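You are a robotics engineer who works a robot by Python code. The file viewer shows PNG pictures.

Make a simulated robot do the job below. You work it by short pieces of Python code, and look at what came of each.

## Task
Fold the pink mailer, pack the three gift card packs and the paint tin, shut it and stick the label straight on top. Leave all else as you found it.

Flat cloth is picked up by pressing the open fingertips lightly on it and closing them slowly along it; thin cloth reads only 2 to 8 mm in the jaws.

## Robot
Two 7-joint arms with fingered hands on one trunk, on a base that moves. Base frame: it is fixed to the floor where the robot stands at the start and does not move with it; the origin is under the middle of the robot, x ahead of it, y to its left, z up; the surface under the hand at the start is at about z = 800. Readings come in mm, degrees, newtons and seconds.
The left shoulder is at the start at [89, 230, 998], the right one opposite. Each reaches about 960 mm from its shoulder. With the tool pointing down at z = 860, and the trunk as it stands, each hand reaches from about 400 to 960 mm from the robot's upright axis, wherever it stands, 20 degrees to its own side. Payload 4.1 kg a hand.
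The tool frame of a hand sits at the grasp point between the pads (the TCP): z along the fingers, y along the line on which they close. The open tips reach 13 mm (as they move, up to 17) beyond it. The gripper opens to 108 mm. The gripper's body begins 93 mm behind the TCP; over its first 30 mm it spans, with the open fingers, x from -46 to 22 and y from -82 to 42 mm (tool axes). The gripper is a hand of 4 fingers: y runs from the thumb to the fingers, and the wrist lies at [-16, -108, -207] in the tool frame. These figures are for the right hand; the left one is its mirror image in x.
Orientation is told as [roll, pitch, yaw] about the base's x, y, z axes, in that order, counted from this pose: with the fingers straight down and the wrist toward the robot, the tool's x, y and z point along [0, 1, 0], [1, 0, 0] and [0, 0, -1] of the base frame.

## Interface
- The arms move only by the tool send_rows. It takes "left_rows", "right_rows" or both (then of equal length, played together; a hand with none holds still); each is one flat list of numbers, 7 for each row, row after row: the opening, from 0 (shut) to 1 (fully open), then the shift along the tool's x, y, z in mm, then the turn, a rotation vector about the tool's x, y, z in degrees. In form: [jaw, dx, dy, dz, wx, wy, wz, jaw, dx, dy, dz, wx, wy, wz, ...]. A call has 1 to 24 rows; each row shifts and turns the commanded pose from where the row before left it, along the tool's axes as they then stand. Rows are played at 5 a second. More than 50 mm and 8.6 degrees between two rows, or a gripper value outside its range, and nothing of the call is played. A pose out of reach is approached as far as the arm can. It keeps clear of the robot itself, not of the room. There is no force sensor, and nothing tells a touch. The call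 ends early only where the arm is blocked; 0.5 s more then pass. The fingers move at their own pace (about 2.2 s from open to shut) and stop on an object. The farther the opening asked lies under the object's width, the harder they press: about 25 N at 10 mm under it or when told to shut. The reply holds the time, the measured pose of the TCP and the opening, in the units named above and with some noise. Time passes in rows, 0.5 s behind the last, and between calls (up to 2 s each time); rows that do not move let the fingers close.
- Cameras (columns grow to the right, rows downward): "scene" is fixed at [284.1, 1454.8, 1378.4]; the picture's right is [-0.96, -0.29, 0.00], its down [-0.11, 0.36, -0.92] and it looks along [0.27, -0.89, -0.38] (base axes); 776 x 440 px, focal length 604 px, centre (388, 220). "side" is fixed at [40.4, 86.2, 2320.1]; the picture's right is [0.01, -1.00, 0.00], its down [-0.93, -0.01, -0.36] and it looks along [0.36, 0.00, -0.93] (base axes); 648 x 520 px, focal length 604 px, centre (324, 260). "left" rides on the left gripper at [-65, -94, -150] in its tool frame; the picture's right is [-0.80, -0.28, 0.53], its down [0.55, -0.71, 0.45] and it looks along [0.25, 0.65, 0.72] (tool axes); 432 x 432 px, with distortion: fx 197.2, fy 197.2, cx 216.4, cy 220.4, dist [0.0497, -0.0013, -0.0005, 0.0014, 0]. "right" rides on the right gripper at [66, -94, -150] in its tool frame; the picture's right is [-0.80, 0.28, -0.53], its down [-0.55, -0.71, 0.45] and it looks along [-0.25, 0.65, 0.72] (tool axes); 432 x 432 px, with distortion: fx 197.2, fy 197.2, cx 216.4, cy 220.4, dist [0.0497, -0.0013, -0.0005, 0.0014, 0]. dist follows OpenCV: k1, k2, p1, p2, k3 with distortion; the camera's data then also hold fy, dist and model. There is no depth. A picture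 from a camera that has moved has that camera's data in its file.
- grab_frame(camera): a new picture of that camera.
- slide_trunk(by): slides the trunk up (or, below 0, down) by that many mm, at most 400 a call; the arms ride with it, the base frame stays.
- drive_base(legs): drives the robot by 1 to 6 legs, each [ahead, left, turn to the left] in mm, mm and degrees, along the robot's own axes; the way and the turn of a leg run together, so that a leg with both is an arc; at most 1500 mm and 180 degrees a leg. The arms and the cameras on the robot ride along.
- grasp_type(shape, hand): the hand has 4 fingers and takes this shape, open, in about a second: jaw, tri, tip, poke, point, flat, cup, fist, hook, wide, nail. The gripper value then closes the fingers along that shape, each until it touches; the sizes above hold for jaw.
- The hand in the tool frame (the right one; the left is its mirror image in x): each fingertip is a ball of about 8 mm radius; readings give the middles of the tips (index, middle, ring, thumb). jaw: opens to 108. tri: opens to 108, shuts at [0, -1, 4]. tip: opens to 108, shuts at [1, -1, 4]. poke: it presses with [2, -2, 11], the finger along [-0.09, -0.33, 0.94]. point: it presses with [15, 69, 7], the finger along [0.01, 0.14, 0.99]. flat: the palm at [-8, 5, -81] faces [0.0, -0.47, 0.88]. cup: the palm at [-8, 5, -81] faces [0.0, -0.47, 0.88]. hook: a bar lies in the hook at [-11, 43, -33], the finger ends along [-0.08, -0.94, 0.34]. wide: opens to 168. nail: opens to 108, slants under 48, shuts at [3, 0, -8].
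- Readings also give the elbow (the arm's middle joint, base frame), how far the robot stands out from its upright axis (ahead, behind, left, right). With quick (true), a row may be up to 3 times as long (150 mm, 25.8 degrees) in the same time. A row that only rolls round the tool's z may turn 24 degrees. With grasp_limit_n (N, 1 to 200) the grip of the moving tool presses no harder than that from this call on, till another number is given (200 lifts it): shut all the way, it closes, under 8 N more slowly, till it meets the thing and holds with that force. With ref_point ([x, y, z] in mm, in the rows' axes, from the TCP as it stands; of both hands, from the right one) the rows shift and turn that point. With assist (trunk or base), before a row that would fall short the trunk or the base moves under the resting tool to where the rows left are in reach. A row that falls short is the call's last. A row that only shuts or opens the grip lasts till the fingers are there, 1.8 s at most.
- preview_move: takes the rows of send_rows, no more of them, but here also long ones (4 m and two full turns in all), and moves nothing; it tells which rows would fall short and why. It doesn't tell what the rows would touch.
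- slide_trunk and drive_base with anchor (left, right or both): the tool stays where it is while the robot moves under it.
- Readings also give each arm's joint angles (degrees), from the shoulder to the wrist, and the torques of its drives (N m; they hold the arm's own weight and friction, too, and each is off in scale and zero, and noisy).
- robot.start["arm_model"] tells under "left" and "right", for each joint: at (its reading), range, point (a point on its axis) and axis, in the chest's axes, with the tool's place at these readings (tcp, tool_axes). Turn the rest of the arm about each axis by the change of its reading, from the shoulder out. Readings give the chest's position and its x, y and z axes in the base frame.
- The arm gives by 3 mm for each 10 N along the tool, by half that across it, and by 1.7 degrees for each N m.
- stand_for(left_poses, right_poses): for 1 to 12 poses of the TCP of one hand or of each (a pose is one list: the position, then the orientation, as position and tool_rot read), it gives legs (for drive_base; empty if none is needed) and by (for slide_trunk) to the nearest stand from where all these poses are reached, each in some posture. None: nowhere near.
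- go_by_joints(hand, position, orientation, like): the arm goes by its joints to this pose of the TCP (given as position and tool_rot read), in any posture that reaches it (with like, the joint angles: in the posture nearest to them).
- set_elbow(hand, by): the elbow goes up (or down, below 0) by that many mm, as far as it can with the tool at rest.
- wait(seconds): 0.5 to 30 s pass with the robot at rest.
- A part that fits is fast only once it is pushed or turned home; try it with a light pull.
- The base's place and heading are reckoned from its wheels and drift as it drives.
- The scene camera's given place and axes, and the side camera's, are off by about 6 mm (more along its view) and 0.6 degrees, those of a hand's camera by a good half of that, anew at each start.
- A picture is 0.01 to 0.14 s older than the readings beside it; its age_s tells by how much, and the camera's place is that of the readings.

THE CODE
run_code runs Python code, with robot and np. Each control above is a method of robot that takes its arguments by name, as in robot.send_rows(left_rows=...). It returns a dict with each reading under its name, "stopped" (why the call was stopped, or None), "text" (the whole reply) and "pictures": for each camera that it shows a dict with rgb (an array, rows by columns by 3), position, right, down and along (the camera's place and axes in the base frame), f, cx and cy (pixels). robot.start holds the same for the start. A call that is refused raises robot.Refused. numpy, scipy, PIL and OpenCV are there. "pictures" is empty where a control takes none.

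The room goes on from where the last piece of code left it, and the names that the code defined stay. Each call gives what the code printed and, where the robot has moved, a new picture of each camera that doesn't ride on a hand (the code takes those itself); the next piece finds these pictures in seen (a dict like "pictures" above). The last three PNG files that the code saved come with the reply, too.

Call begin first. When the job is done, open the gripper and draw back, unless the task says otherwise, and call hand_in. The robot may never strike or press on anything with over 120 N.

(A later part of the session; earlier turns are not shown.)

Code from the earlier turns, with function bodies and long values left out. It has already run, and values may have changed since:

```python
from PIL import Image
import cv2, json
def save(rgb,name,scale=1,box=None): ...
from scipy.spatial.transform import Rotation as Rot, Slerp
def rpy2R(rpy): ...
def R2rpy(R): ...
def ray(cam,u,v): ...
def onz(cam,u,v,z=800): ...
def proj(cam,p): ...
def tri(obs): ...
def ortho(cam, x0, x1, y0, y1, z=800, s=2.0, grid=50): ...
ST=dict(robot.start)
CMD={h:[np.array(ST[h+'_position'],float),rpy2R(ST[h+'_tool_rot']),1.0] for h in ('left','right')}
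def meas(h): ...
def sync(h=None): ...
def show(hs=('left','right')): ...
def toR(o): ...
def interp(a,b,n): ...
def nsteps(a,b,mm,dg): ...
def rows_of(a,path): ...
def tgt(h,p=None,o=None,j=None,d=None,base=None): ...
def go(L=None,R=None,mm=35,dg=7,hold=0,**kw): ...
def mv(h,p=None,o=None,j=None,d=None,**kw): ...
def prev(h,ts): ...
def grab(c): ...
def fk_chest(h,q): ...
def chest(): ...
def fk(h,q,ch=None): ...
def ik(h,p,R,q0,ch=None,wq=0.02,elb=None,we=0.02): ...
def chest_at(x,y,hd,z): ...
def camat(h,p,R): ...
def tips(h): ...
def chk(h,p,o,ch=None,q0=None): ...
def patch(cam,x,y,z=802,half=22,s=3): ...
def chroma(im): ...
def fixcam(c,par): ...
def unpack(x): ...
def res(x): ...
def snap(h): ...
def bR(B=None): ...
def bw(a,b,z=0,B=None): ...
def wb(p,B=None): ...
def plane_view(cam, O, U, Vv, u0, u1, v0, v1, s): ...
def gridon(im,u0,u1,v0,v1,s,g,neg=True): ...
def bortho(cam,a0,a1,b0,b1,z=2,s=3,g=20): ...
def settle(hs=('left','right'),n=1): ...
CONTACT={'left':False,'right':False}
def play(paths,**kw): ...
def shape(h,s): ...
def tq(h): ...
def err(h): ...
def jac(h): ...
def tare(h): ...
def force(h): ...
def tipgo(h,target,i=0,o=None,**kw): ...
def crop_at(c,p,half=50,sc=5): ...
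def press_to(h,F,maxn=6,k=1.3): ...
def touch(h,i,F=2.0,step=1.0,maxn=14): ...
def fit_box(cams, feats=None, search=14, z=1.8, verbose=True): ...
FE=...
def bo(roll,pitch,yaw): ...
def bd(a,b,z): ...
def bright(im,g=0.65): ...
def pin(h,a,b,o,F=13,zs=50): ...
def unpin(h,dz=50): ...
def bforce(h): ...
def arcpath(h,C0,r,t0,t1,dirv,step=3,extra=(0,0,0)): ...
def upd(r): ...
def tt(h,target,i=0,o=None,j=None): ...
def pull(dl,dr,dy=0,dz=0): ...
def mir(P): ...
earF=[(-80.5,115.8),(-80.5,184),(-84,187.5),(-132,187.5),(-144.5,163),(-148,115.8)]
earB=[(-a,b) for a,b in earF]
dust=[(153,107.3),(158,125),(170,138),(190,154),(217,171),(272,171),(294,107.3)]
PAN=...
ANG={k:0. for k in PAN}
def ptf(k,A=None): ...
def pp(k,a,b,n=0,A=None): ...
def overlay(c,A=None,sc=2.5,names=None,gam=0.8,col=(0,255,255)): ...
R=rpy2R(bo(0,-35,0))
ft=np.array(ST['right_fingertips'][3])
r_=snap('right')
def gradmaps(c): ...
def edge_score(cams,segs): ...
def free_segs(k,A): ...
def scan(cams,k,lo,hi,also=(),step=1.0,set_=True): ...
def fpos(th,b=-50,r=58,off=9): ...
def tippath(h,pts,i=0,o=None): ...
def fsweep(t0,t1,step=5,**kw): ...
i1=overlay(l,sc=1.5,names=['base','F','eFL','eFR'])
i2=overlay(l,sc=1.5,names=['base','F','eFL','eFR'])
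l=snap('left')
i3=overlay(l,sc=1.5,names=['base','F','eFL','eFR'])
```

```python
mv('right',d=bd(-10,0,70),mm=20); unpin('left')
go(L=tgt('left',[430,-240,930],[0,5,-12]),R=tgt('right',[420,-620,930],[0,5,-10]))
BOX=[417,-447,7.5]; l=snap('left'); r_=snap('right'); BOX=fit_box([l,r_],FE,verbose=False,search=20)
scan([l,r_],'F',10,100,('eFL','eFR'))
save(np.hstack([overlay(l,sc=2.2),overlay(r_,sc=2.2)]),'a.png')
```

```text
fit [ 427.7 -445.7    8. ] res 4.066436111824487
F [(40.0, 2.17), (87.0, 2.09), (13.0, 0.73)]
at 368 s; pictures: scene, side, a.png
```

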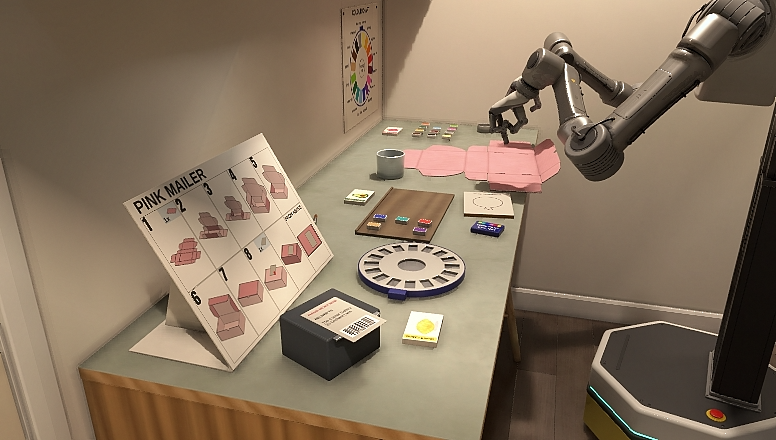

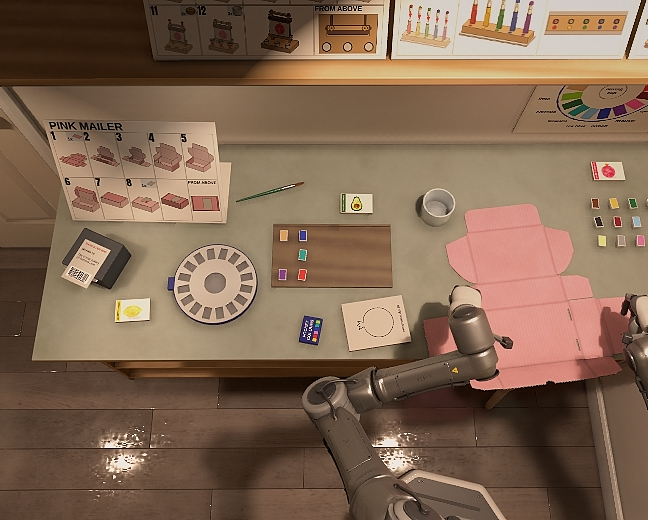

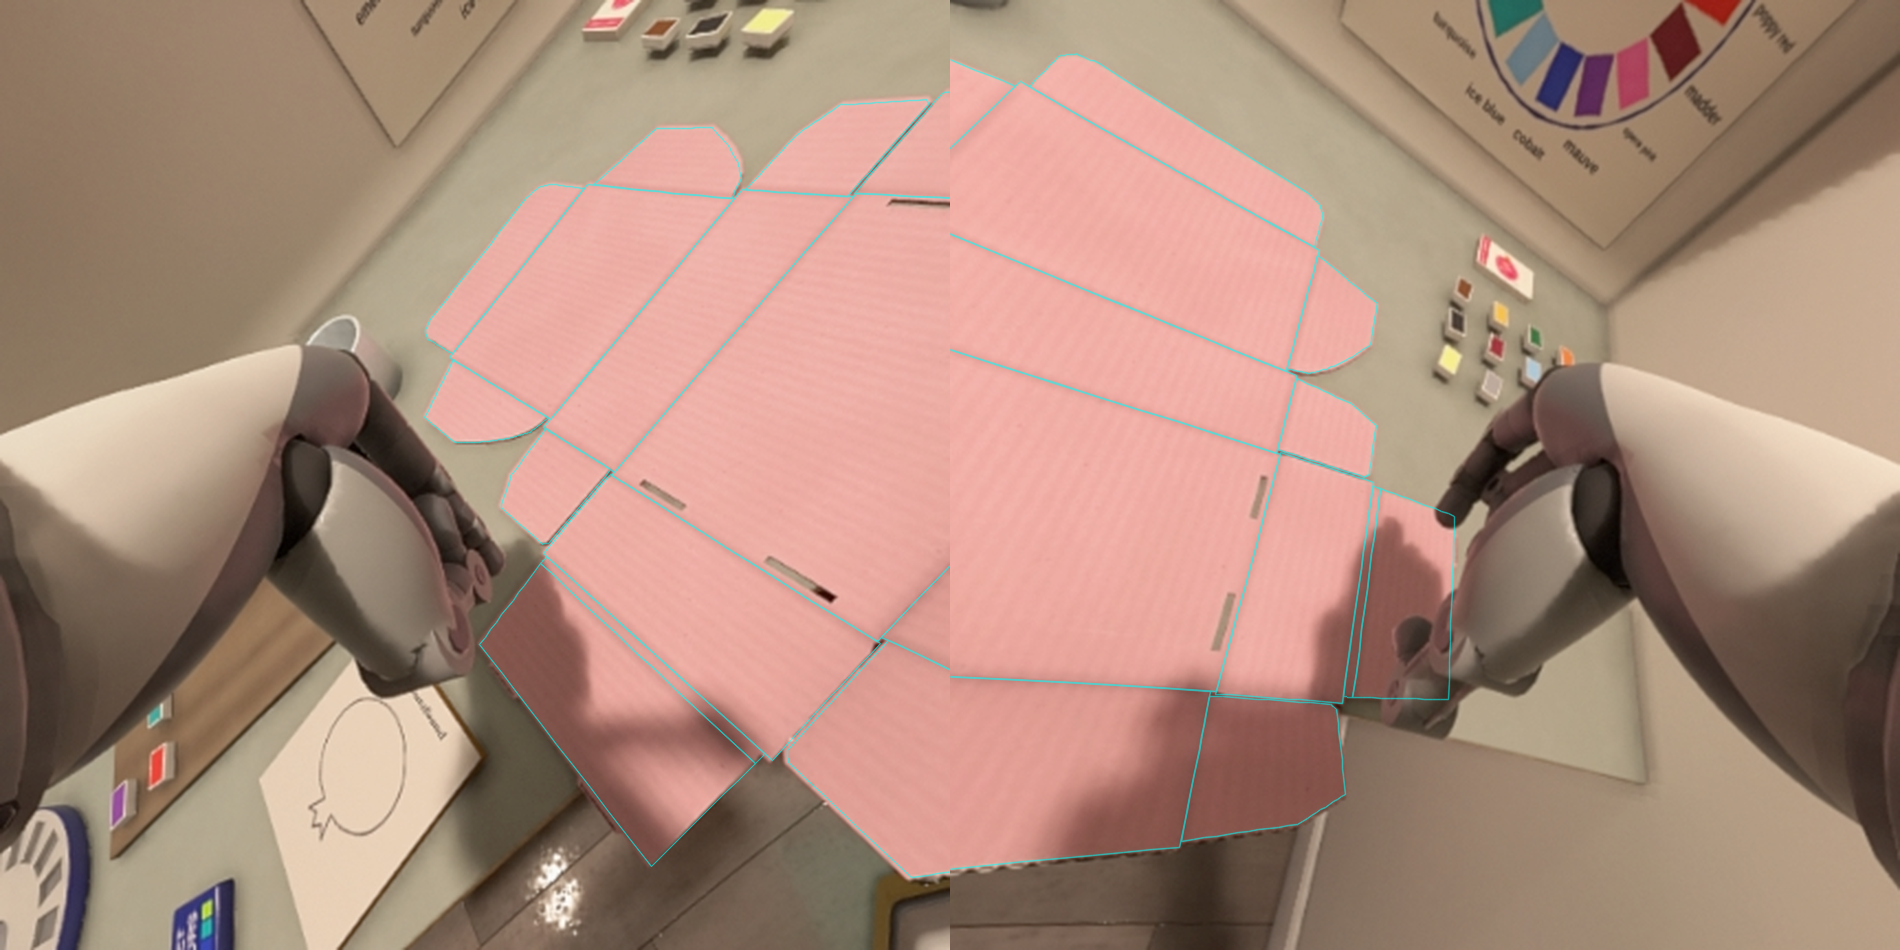

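```python
shape('right','point')
pin('left',8,15,bo(0,-10,-85),F=20)
R=rpy2R(bo(0,-55,0)); ft=np.array(ST['right_fingertips'][0]); print(ft)
print(chk('right',fpos(20,-5,50)-R@ft,R),chk('right',fpos(120,-5,50)-R@ft,R))
tipgo('right',bw(-185,-60,110),o=R); tipgo('right',bw(-180,-5,15)); tipgo('right',fpos(22,-5,52),mm=10); show()
def fsweep(t0,t1,step=5,**kw):
    n=max(1,int(np.ceil(abs(t1-t0)/step))); return play({'right':tippath('right',[fpos(t,**kw) for t in np.linspace(t0,t1,n+1)[1:]],0)})
def fang(h='right'):
    p=wb(tips(h)[0]); x=-(p[0]+77.3); z=p[2]-0.9; r=np.hypot(x,z); return np.degrees(np.arctan2(z,x)+np.arcsin(9/r))
CONTACT['right']=True
ims=[]
for t0,t1 in ((22,75),(75,115)):
    fsweep(t0,t1,b=-5,r=52); print(t1,fang(),err('right'),ST['right_fingertips'][0]); ANG['F']=fang(); l=snap('left'); ims.append(overlay(l,sc=1.5,names=['base','F','eFL','eFR']))
fsweep(115,55,8,b=-5,r=52); l=snap('left'); r_=snap('right'); scan([l,r_],'F',50,110,('eFL','eFR')); ims.append(overlay(l,sc=1.5,names=['base','F','eFL','eFR']))
save(np.hstack(ims),'a.png'); save(overlay(r_,sc=2),'b.png')
```

```text
touch left [ 430.7 -430.3  811.2] [-4.2  1.7 23.3]
[14.6 67.4 -0.6]
(array([-22.,   8., -27.,  98.,   6.,  17.,  -7.]), np.float64(0.0), array([-276., -528.,  907.])) (array([-15.,   4., -25., 100.,   4.,   8.,  -6.]), np.float64(0.0), array([-225., -514.,  893.]))
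left [434.1, -428.8, 814.4] [-0.3, -10.4, -77.6] w 0.0 err [-0.8 -1.2 12.7] elb [248.3, 13.1, 1020.8] q [41.0, 28.0, -59.2, 93.6, 52.1, -42.5, -3.6]
right [265.2, -490.2, 755.4] [0.2, -54.8, 7.8] w 103.6 err [ 0.2 -1.9 -1.1] elb [-272.7, -504.6, 907.2] q [-23.1, 4.7, -23.2, 95.2, -10.9, 19.3, 7.2]
t 386.1 stopped None base [-168.7, -273.2, -12.1] chest [-165.4, -270.4, 1269.3] out [671.0, 289.0, 440.0, 313.0]
75 73.7165814826538 [-0.4 -2.7 -2.9] [14.2, 67.1, 0.2]
115 115.77571410116495 [ 0.6 -2.6 -1.2] [14.2, 69.1, 0.5]
F [(73.0, 4.12), (96.0, 3.64), (108.0, 2.0)]
at 394 s; pictures: scene, side, a.png, b.png
```

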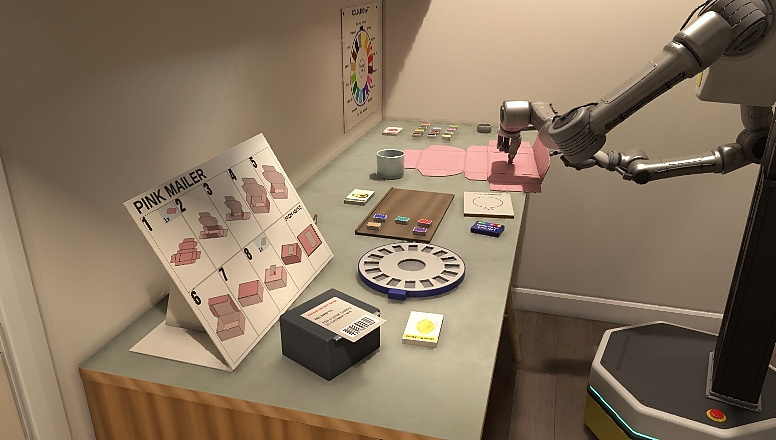

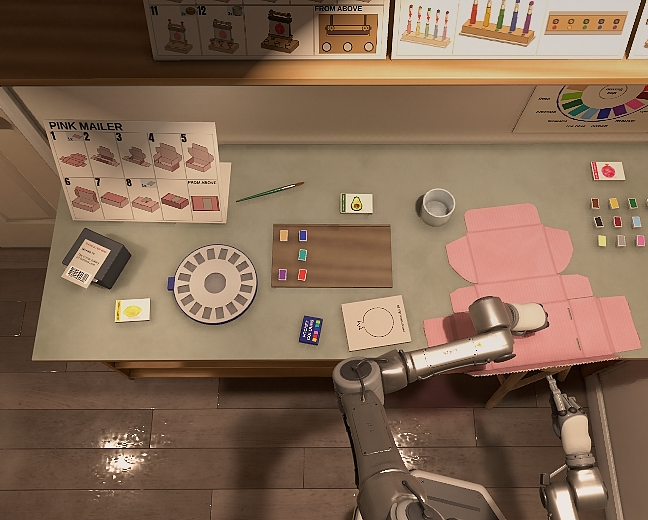

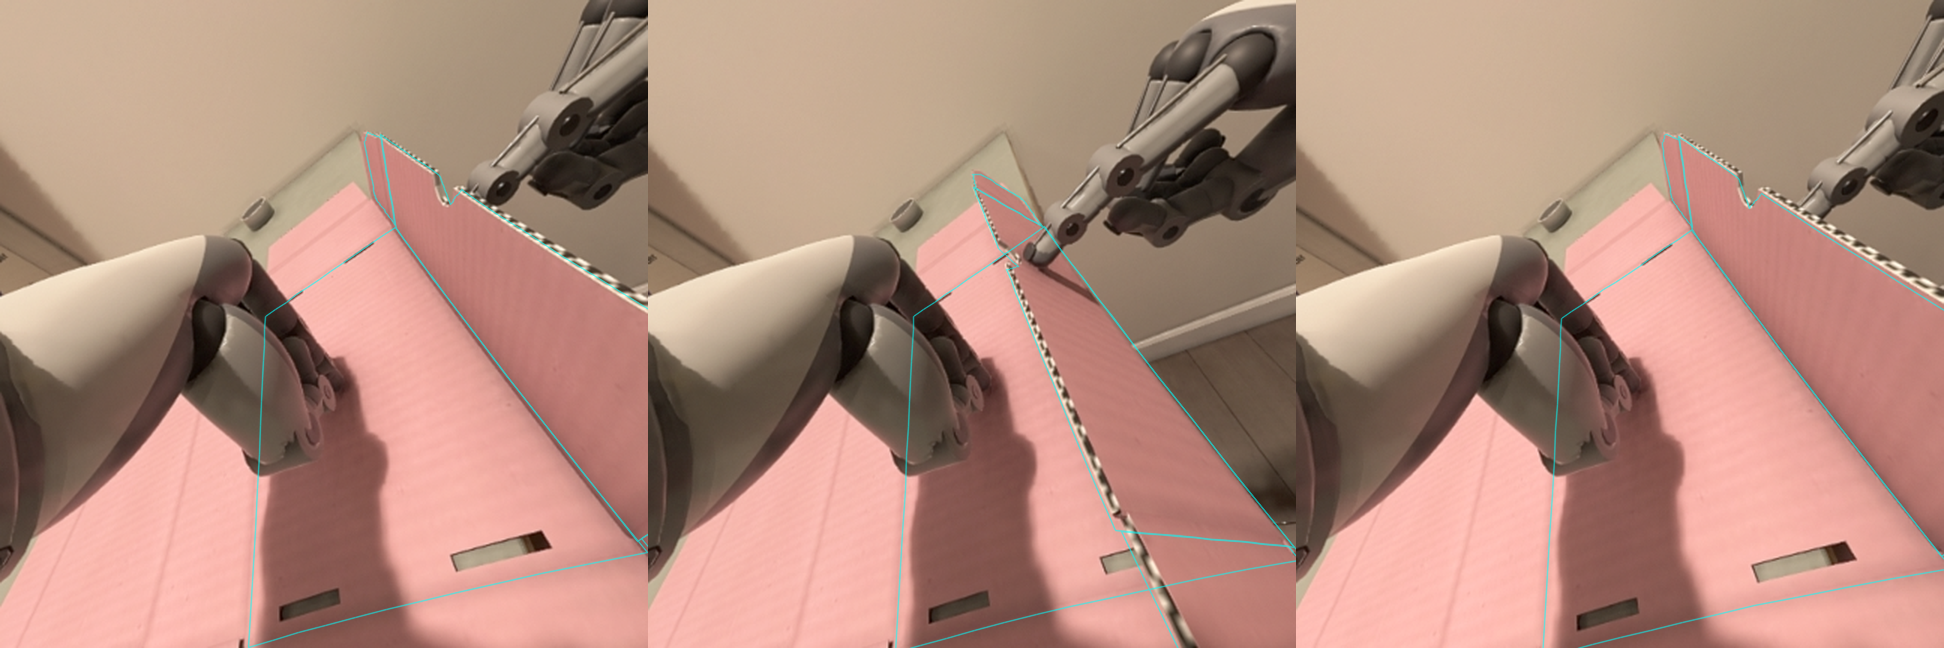

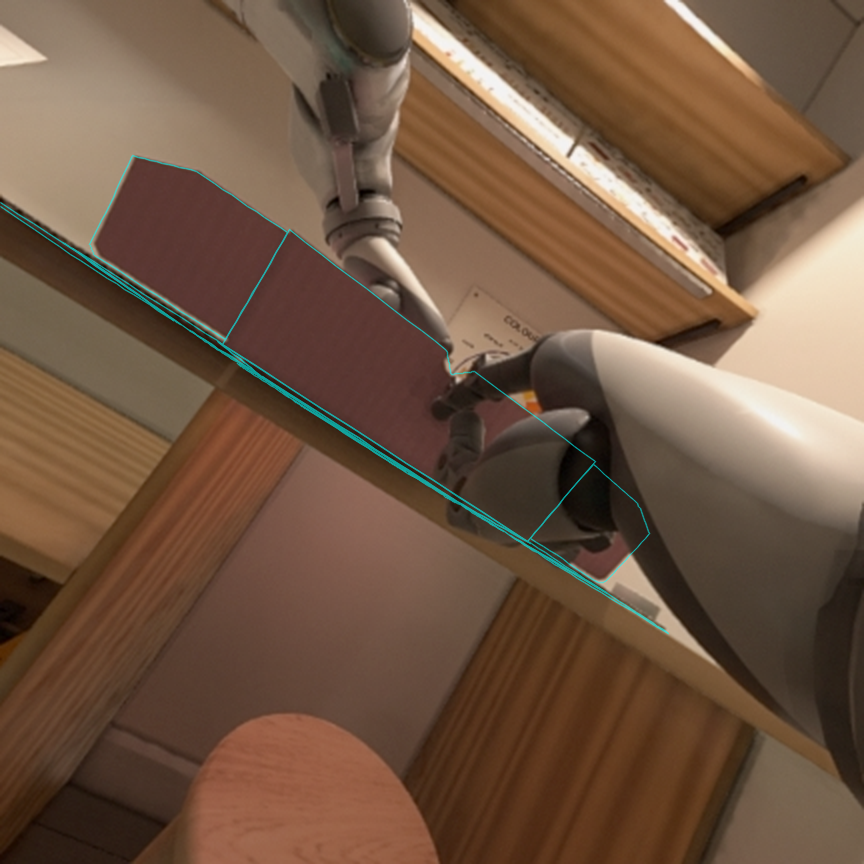

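```python
l=snap('left'); r_=snap('right'); scan([l],'F',60,90,('eFL','eFR'),step=.5)
fsweep(55,115,b=-5,r=52); print(fang()); upd(robot.wait(seconds=20))
fsweep(115,60,8,b=-5,r=52); l=snap('left'); scan([l],'F',60,92,('eFL','eFR'),step=.5); i1=overlay(l,sc=1.5,names=['base','F','eFL','eFR'])
upd(robot.wait(seconds=20)); l=snap('left'); scan([l],'F',60,92,('eFL','eFR'),step=.5); i2=overlay(l,sc=1.5,names=['base','F','eFL','eFR'])
save(np.hstack([i1,i2]),'a.png')
```

```text
F [(72.5, 2.88), (90.0, 1.52), (85.5, 1.49)]
115.33782663271914
F [(91.5, 3.53), (85.5, 1.29), (80.0, 1.02)]
F [(91.5, 3.45), (81.0, 0.91), (75.0, 0.76)]
at 439 s; pictures: scene, side, a.png
```

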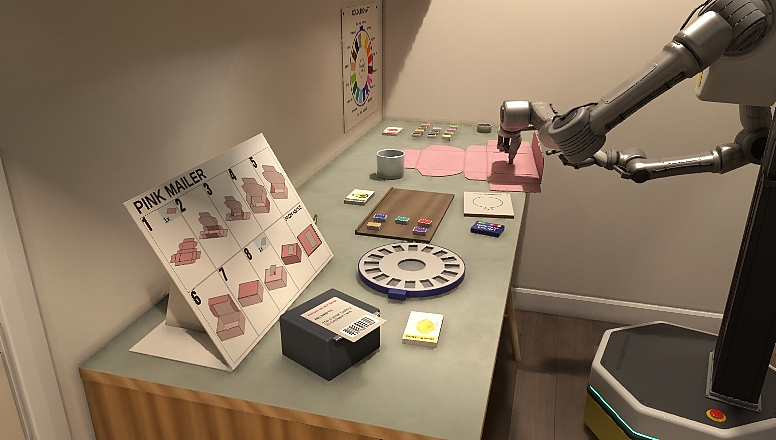

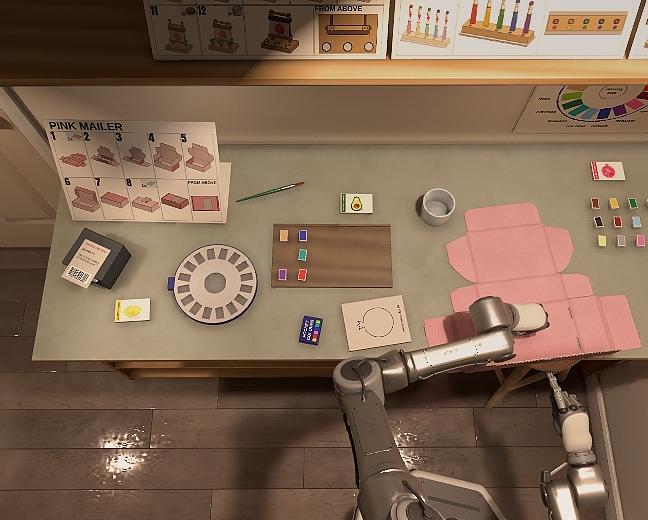

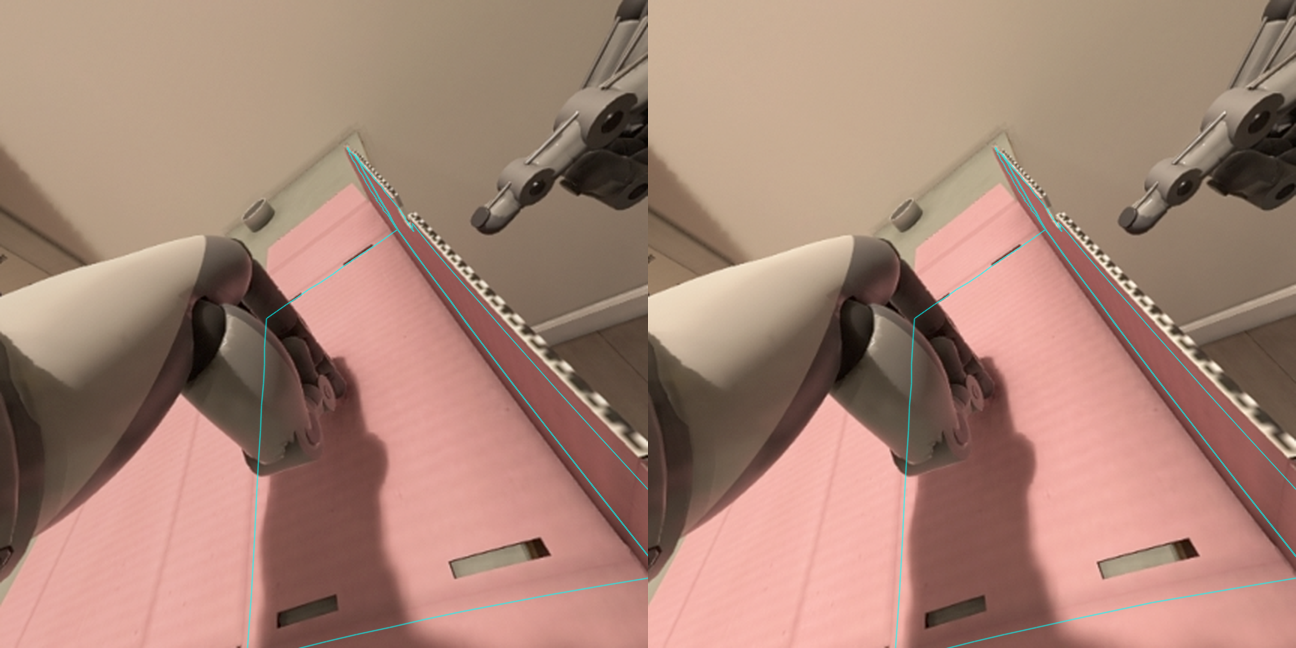

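```python
ANG['F']=88
CONTACT['right']=False; mv('right',d=bd(-30,-30,0)); unpin('left',80)
go(L=tgt('left',[450,-230,950],[0,0,-25]),R=tgt('right',bw(-150,-60,130),bo(0,-20,0)))
shape('right','jaw'); mv('right',bw(-78,-35,125),bo(0,0,0),j=0.36,hold=2)
l=snap('left'); r_=snap('right'); B=fit_box([l,r_],FE,verbose=False); BOX=B or BOX
scan([l,r_],'F',75,100,('eFL','eFR'),step=.5); show()
save(np.hstack([overlay(l,sc=2.2),overlay(r_,sc=2.2)]),'a.png')
```

```text
fit [ 432.4 -447.     8.5] res 4.00025230588119
F [(87.5, 3.44), (93.0, 2.67), (75.0, 1.0)]
left [449.0, -228.2, 949.8] [-0.2, -0.1, -25.2] w 0.0 err [-1.   1.8 -0.2] elb [213.9, 116.9, 1038.0] q [31.8, 42.0, -41.6, 124.6, 27.3, -85.4, 49.8]
right [354.8, -491.0, 923.5] [0.0, 0.0, 7.9] w 39.1 err [-0.5  0.2 -1.5] elb [2.8, -655.5, 938.5] q [21.4, 19.6, -32.9, 124.9, 14.2, -94.7, 29.0]
t 447.2 stopped None base [-168.7, -273.2, -12.1] chest [-160.9, -271.5, 1270.2] out [642.0, 289.0, 541.0, 416.0]
at 447 s; pictures: scene, side, a.png
```

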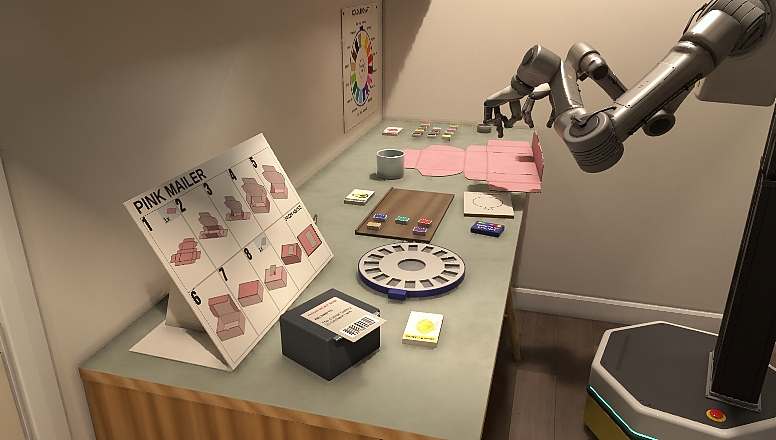

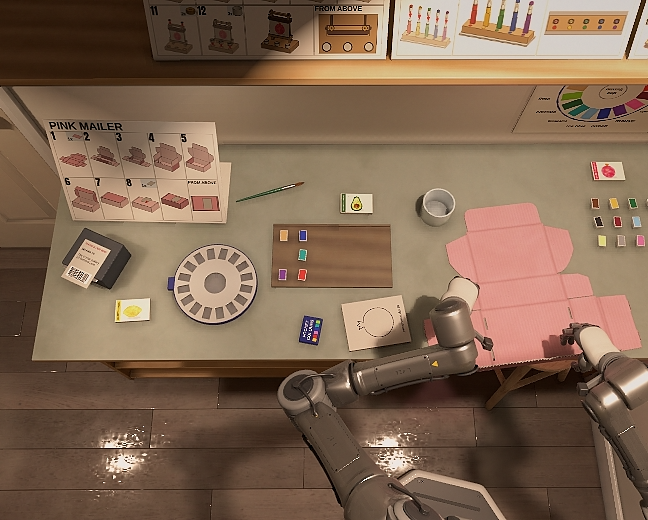

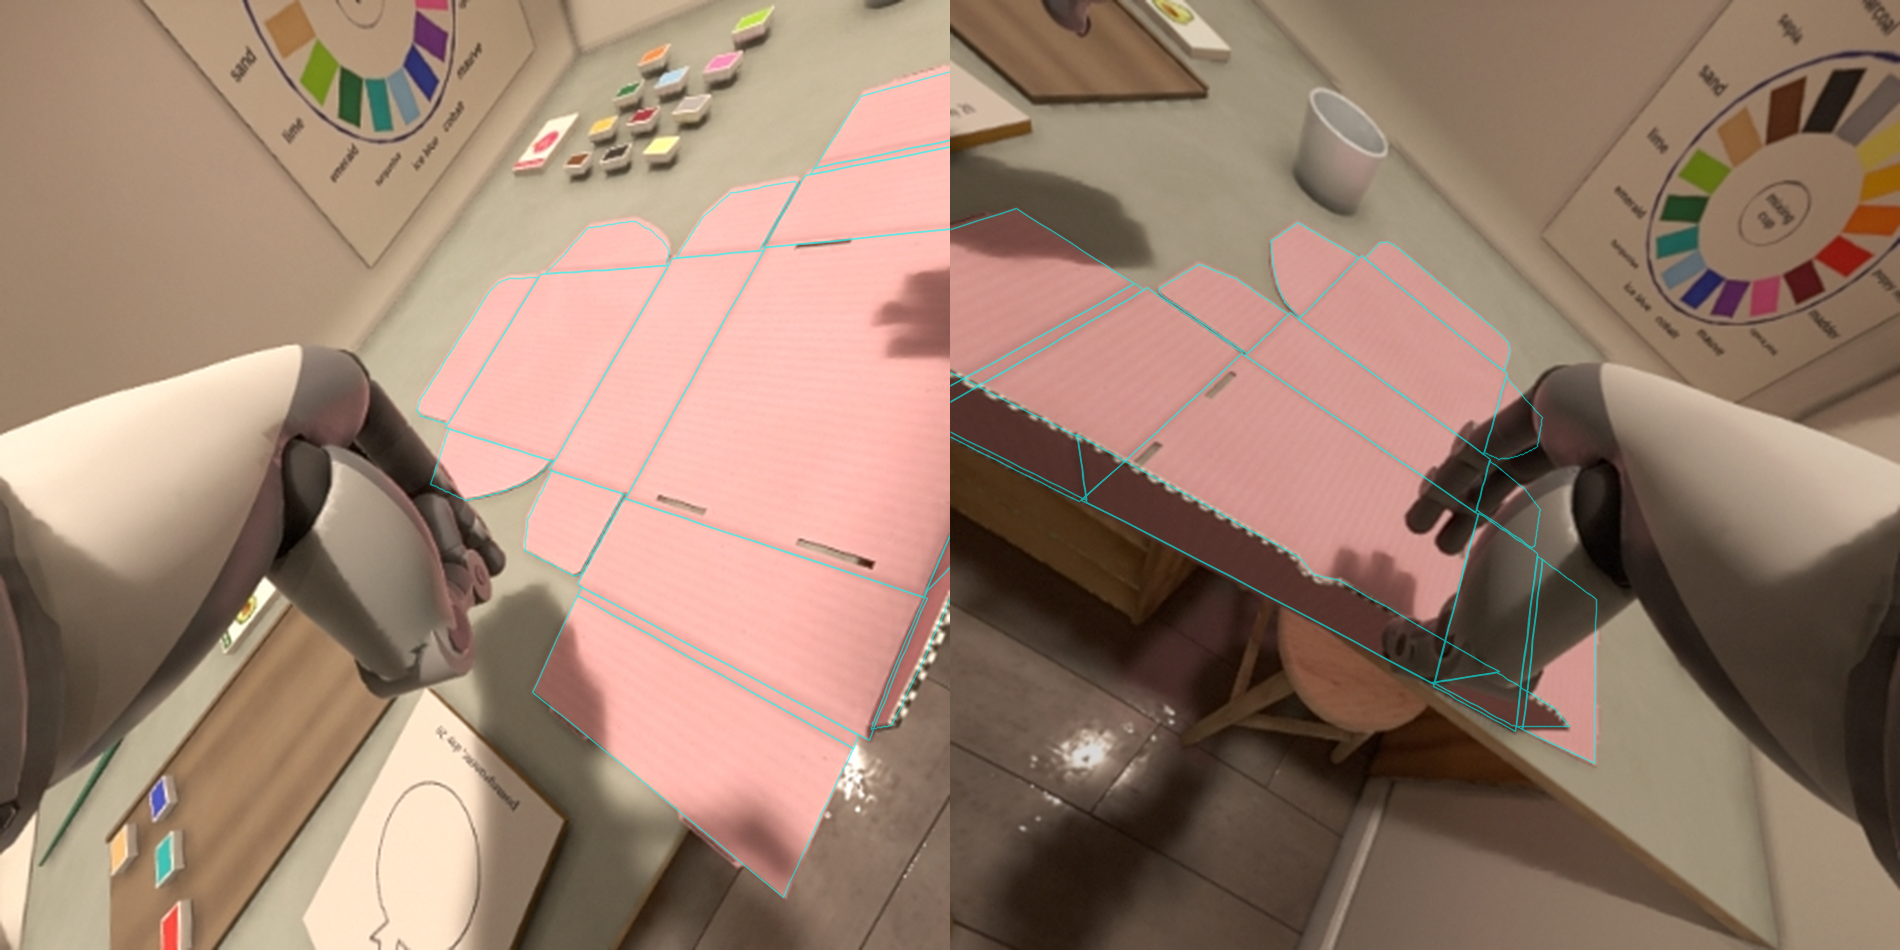

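```python
ANG['F']=87.5
mv('right',bw(-79.3,-35,53),bo(0,0,0),mm=15); mv('right')
mv('right',j=0.0,hold=2,grasp_limit_n=14); print(ST['right_gripper_width'],ST['right_fingertips'])
CONTACT['right']=True
def carry(h,B1,mm=5,dg=1.5):
    global BOX
    pl=wb(CMD[h][0]); Rl=bR().T@CMD[h][1]
    ok=mv(h,bw(*pl,B=B1),bR(B1)@Rl,mm=mm,dg=dg); BOX=list(B1); return ok
carry('right',[412,-452,1.0]); show()
l=snap('left'); r_=snap('right'); B=fit_box([l,r_],FE,verbose=False,search=25); BOX=B or BOX
save(np.hstack([overlay(l,sc=2.2),overlay(r_,sc=2.2)]),'a.png')
```

```text
18.4 [[9.2, 13.3, 3.1], [-9.5, 14.3, 3.9], [-27.4, 12.4, 0.3], [-1.1, -20.1, 3.6]]
left [448.9, -228.1, 949.9] [-0.2, -0.1, -25.2] w 0.0 err [-1.1  1.9 -0.1] elb [213.9, 116.9, 1038.0] q [31.8, 42.0, -41.6, 124.5, 27.3, -85.4, 49.8]
right [335.7, -491.1, 856.8] [0.3, -0.1, 0.9] w 0.0 err [ 2.4 -2.7  3.8] elb [-52.2, -631.4, 916.5] q [12.9, 17.4, -36.3, 120.6, 3.0, -86.8, 32.8]
t 452.3 stopped None base [-168.7, -273.2, -12.1] chest [-161.3, -271.4, 1270.2] out [642.0, 289.0, 541.0, 406.0]
fit [ 413.1 -449.9    3.9] res 35.59464460905423
at 452 s; pictures: scene, side, a.png
```

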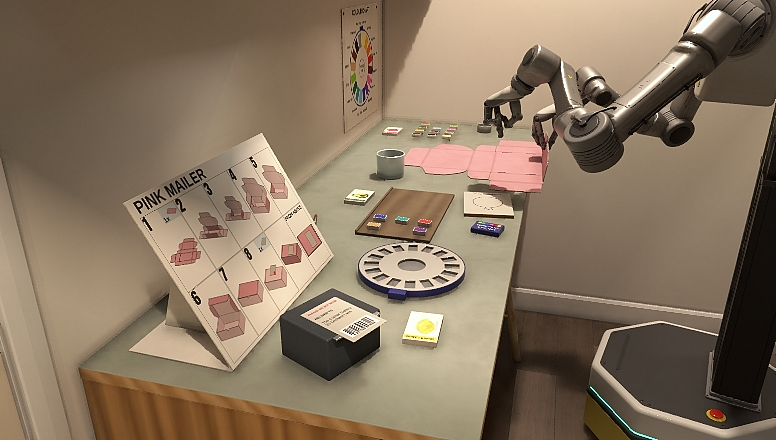

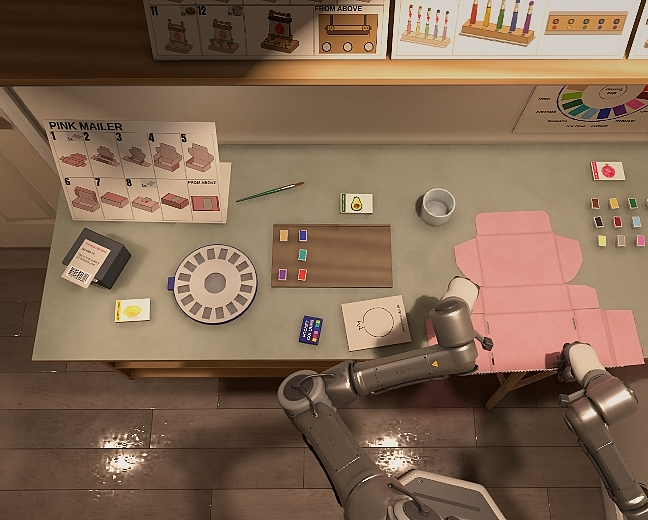

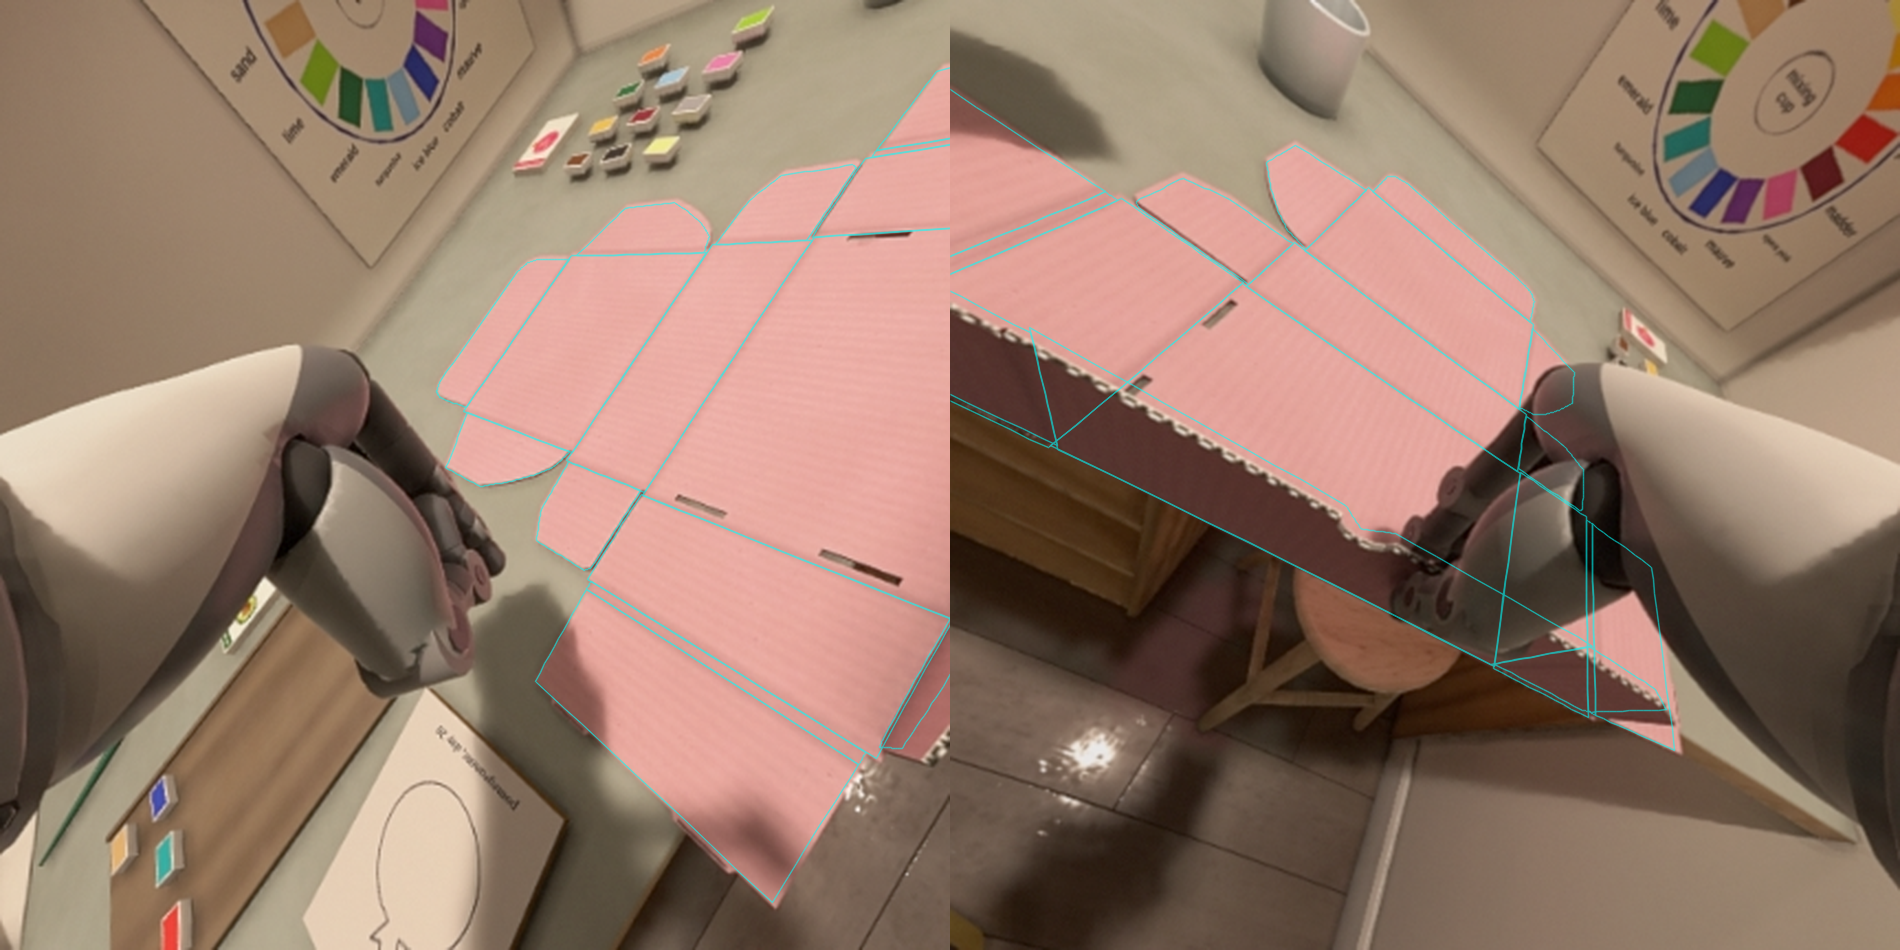

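```python
print(ST['right_gripper_width'],ST['right_fingertips'])
carry('right',[414,-452,0.5]); show()
l=snap('left'); r_=snap('right'); B=fit_box([l,r_],[f for f in FE if f[0]!=-76],verbose=False,search=20); BOX=B or BOX
scan([r_],'F',70,100,('eFL',),step=.5)
save(np.hstack([overlay(l,sc=2.2),overlay(r_,sc=2.2)]),'a.png')
```

```text
0.0 [[9.1, 1.8, 4.1], [-10.3, 3.4, 4.3], [-27.9, 4.3, 0.1], [0.5, -12.2, 3.7]]
left [449.0, -228.3, 949.7] [-0.2, 0.0, -25.2] w 0.0 err [-1.   1.7 -0.3] elb [213.9, 116.9, 1038.0] q [31.8, 42.0, -41.5, 124.5, 27.4, -85.4, 49.8]
right [333.6, -487.5, 854.9] [0.3, 0.0, -2.4] w 0.0 err [ 1.6 -1.8  1.9] elb [-54.1, -627.8, 909.9] q [12.7, 16.5, -37.3, 120.1, 0.2, -88.0, 36.0]
t 453.4 stopped None base [-168.7, -273.2, -12.1] chest [-161.2, -271.5, 1269.9] out [642.0, 289.0, 541.0, 400.0]
fit [ 411.5 -449.6    2.6] res 2.477119061926487
F [(82.5, 3.18), (98.5, 1.34), (70.0, 0.55)]
at 453 s; pictures: scene, side, a.png
```

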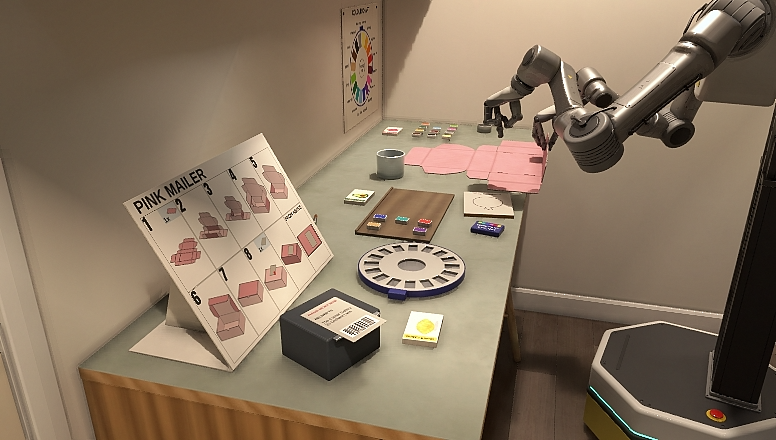

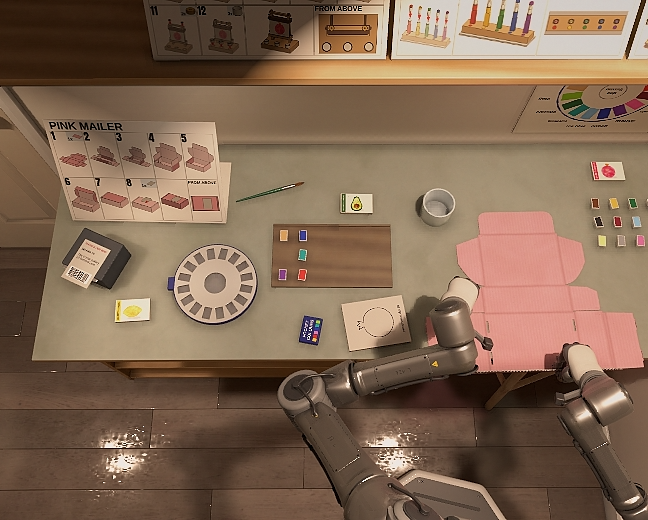

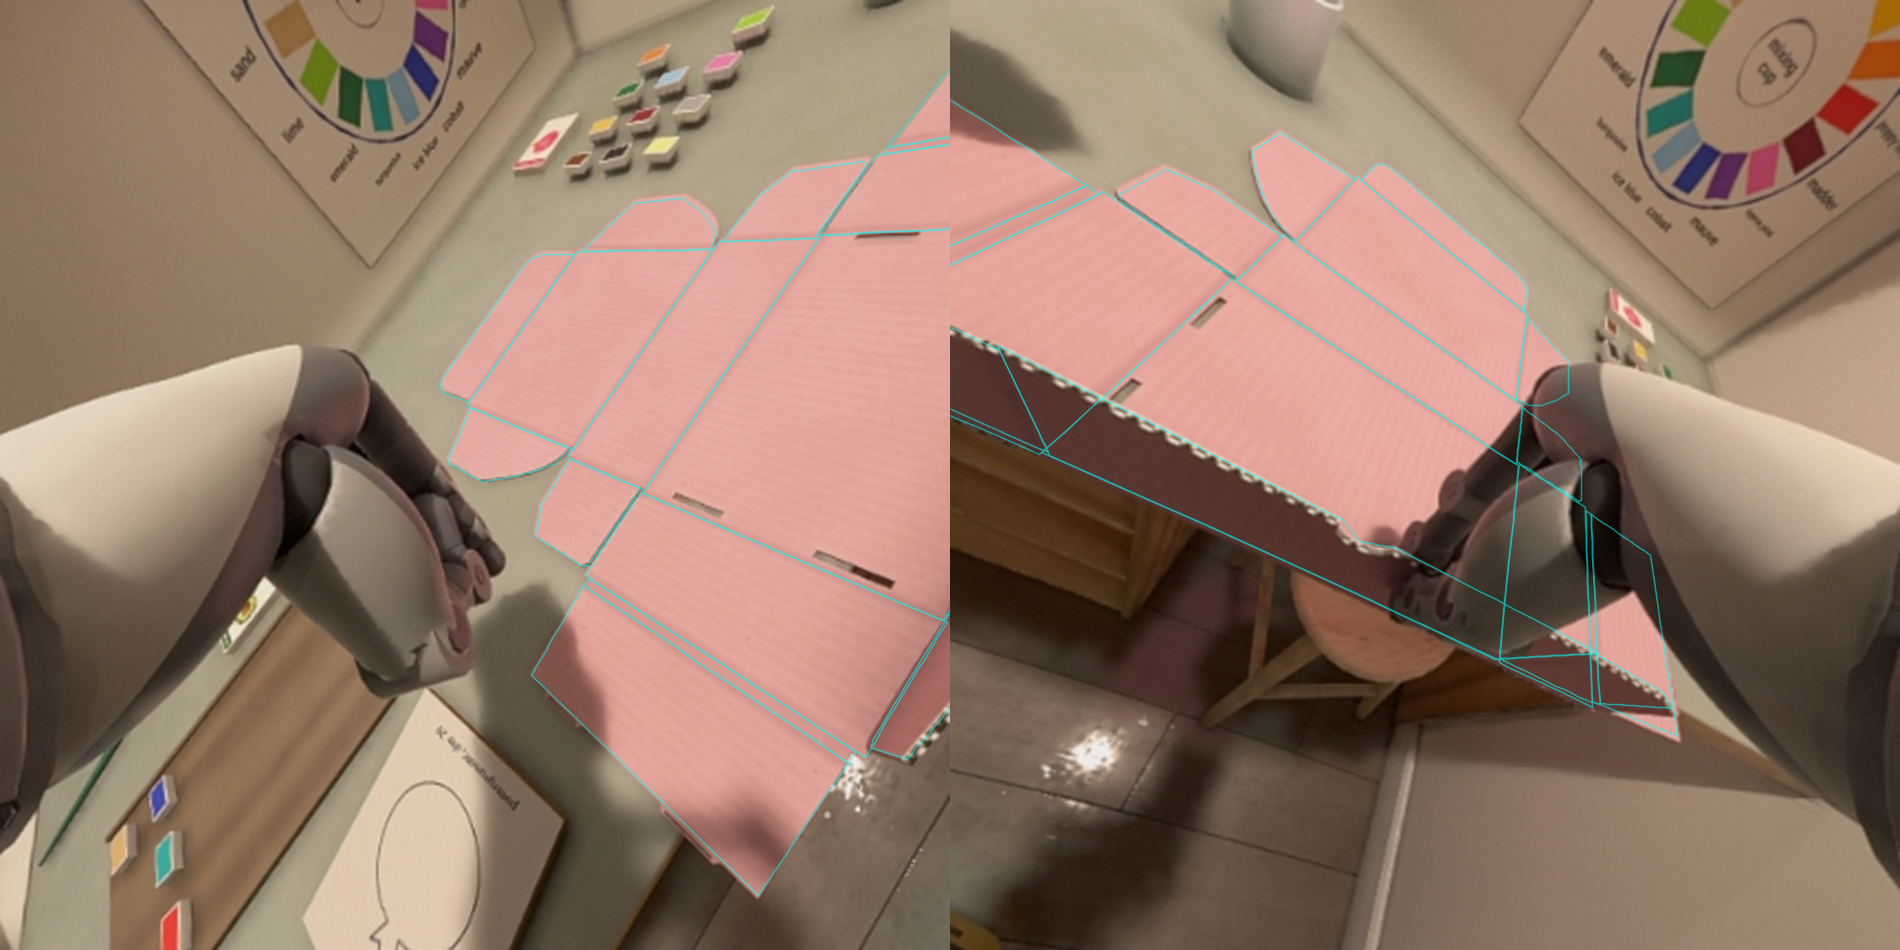

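```python
FT={'flatL':np.array([-12,101.5,-22.8]),'pointL':np.array([-15,68,0.]),'pointR':np.array([15,68,0.]),'pokeR':np.array([3,-1,3.5]),'pokeL':np.array([-3,-1,3.5]),'0':np.zeros(3)}
keyp=[('left','flatL',(235,140,14),(0,-10,-90)),('left','flatL',(15,146,160),(0,-10,-90)),('left','pointL',(86,40,55),(0,-40,-100)),('right','pokeR',(-12,20,10),(0,-10,0)),('right','0',(-10,-115,50),(0,0,90)),('right','0',(-10,-125,60),(0,-25,90)),('left','0',(-10,115,50),(0,0,-90)),('right','0',(-79,-35,53),(0,-15,0))]
for bx,by,hd,z in [(-169,-273,-12,1180),(-80,-292,-12,1230),(-100,-292,-12,1200),(-100,-330,-20,1200)]:
    ch=chest_at(bx,by,hd,z); print(bx,by,hd,z)
    for h,f,p,o in keyp:
        R=rpy2R(bo(*o)); q,e,el=chk(h,bw(*p)-R@FT[f],R,ch,q0=[25,25,-35,105,20,-60,20]); print('  ',h,p,o,q,e,el)
```

```text
-169 -273 -12 1180
   left (235, 140, 14) (0, -10, -90) [ 62.  23. -14.  25.  79. -77. -83.] 0.3 [ 326.  -56. 1054.]
   left (15, 146, 160) (0, -10, -90) [ 29.  43. -14. 118.  82. -82. -25.] 0.0 [202. 136. 952.]
   left (86, 40, 55) (0, -40, -100) [ 38.  12.   1.  68.  88. -83. -73.] 0.0 [227. -60. 906.]
   right (-12, 20, 10) (0, -10, 0) [ 21.  12. -40. 114.  -3. -81.  36.] 0.0 [   1. -605.  837.]
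   right (-10, -115, 50) (0, 0, 90) [ 42.  31. -22.  91.  82. -99. -59.] 0.0 [ 101. -726.  965.]
   right (-10, -125, 60) (0, -25, 90) [  40.   25.   -2.   77.   93. -106.  -70.] 0.0 [  99. -700.  941.]
   left (-10, 115, 50) (0, 0, -90) [ 38.  32. -38. 115.  62. -79. -11.] 0.0 [240.  50. 940.]
   right (-79, -35, 53) (0, -15, 0) [ 12.  19. -36. 131.  -3. -83.  33.] 0.0 [ -63. -645.  828.]
-80 -292 -12 1230
   left (235, 140, 14) (0, -10, -90) [ 36.  28. -14.  68.  76. -78. -65.] 0.0 [322.  16. 977.]
   left (15, 146, 160) (0, -10, -90) [ 16.  50. -18. 132.  79. -72. -22.] 0.0 [218. 177. 995.]
   left (86, 40, 55) (0, -40, -100) [ 22.  13.  -5.  86.  89. -80. -71.] 0.0 [233. -39. 898.]
   right (-12, 20, 10) (0, -10, 0) [  6.  12. -46. 121. -14. -77.  36.] 0.0 [  -8. -606.  857.]
   right (-10, -115, 50) (0, 0, 90) [ 30.  37. -27. 108.  82. -91. -53.] 0.0 [ 110. -780.  982.]
   right (-10, -125, 60) (0, -25, 90) [  24.   27.   -5.   95.   96. -101.  -67.] 0.0 [  95. -734.  937.]
   left (-10, 115, 50) (0, 0, -90) [ 28.  37. -47. 127.  53. -73.  -4.] 0.0 [280.  79. 966.]
   right (-79, -35, 53) (0, -15, 0) [ -5.  18. -42. 136. -15. -75.  31.] 0.0 [ -89. -635.  861.]
-100 -292 -12 1200
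   left (235, 140, 14) (0, -10, -90) [ 40.  28. -12.  66.  76. -80. -65.] 0.0 [320.   9. 965.]
   left (15, 146, 160) (0, -10, -90) [ 19.  48. -14. 130.  82. -77. -22.] 0.0 [219. 165. 968.]
   left (86, 40, 55) (0, -40, -100) [ 26.  14.  -3.  85.  89. -81. -68.] 0.0 [234. -41. 879.]
   right (-12, 20, 10) (0, -10, 0) [ 11.  11. -45. 122. -11. -82.  36.] 0.0 [   7. -609.  834.]
   right (-10, -115, 50) (0, 0, 90) [ 34.  36. -25. 106.  84. -95. -52.] 0.0 [ 113. -774.  962.]
   right (-10, -125, 60) (0, -25, 90) [  28.   27.   -4.   94.   97. -102.  -64.] 0.0 [  99. -734.  919.]
   left (-10, 115, 50) (0, 0, -90) [ 32.  37. -43. 127.  57. -76.  -4.] 0.0 [278.  72. 948.]
   right (-79, -35, 53) (0, -15, 0) [  2.  18. -42. 138. -12. -82.  32.] 0.0 [ -66. -642.  832.]
-100 -330 -20 1200
   left (235, 140, 14) (0, -10, -90) [ 28.  37.  -4.  74.  80. -82. -64.] 0.0 [319.   2. 953.]
   left (15, 146, 160) (0, -10, -90) [  3.  51.   6. 134.  87. -80. -26.] 0.0 [197. 137. 962.]
   left (86, 40, 55) (0, -40, -100) [ 17.  21.   6.  93.  93. -83. -66.] 0.0 [230. -54. 868.]
   right (-12, 20, 10) (0, -10, 0) [ 16.   4. -53. 114. -13. -82.  37.] 0.0 [   7. -613.  838.]
   right (-10, -115, 50) (0, 0, 90) [ 41.  25. -33. 101.  80. -95. -51.] 0.0 [ 115. -779.  960.]
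   right (-10, -125, 60) (0, -25, 90) [  35.   18.  -13.   90.   93. -101.  -64.] 0.0 [  97. -746.  923.]
   left (-10, 115, 50) (0, 0, -90) [ 21.  51. -35. 135.  60. -71.  -4.] 0.0 [282.  82. 974.]
   right (-79, -35, 53) (0, -15, 0) [  8.  11. -51. 131. -15. -83.  32.] 0.0 [ -60. -647.  827.]
at 453 s; pictures: none, as the robot has not moved
```

```python
def grip(h,j,n=6,**kw):
    for k in range(n):
        w0=ST[h+'_gripper_width']; mv(h,j=j,hold=1,**kw)
        if k>0 and abs(ST[h+'_gripper_width']-w0)<0.6: break
    return ST[h+'_gripper_width']
grip('right',0.36); CONTACT['right']=False; mv('right',d=[0,0,70],mm=15)
mv('right',[380,-560,960],[0,0,-5])
upd(robot.drive_base(legs=[[70,0,0]])); upd(robot.slide_trunk(by=-40)); sync(); 
shape('left','flat')
go(L=tgt('left',[450,-228,950],[0,0,-25]),R=tgt('right',bw(-78,-35,125),bo(0,0,0))); show()
FE2=[f for f in FE if f[0]!=-76]
l=snap('left'); r_=snap('right'); B=fit_box([l,r_],FE2,verbose=False); BOX=B or BOX
scan([l,r_],'F',75,100,('eFL','eFR'),step=.5)
save(np.hstack([overlay(l,sc=2.2),overlay(r_,sc=2.2)]),'a.png')
```

```text
left [449.1, -228.3, 948.1] [-0.2, 0.0, -25.2] w 103.6 err [-0.9 -0.3 -1.9] elb [267.5, 121.2, 1000.1] q [29.2, 44.5, -40.1, 139.3, 27.9, -95.5, 55.1]
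right [337.2, -486.9, 926.3] [0.0, 0.0, 2.3] w 39.5 err [2.  1.2 1.3] elb [44.1, -638.4, 879.1] q [16.7, 15.3, -37.1, 140.8, 4.1, -111.0, 34.0]
t 464.0 stopped None base [-95.6, -284.6, -12.1] chest [-92.4, -286.2, 1231.4] out [648.0, 289.0, 557.0, 397.0]
fit [ 410.9 -449.4    2.4] res 2.419492873338072
F [(82.0, 2.67), (93.0, 1.64), (75.0, 1.21)]
at 464 s; pictures: scene, side, a.png
```

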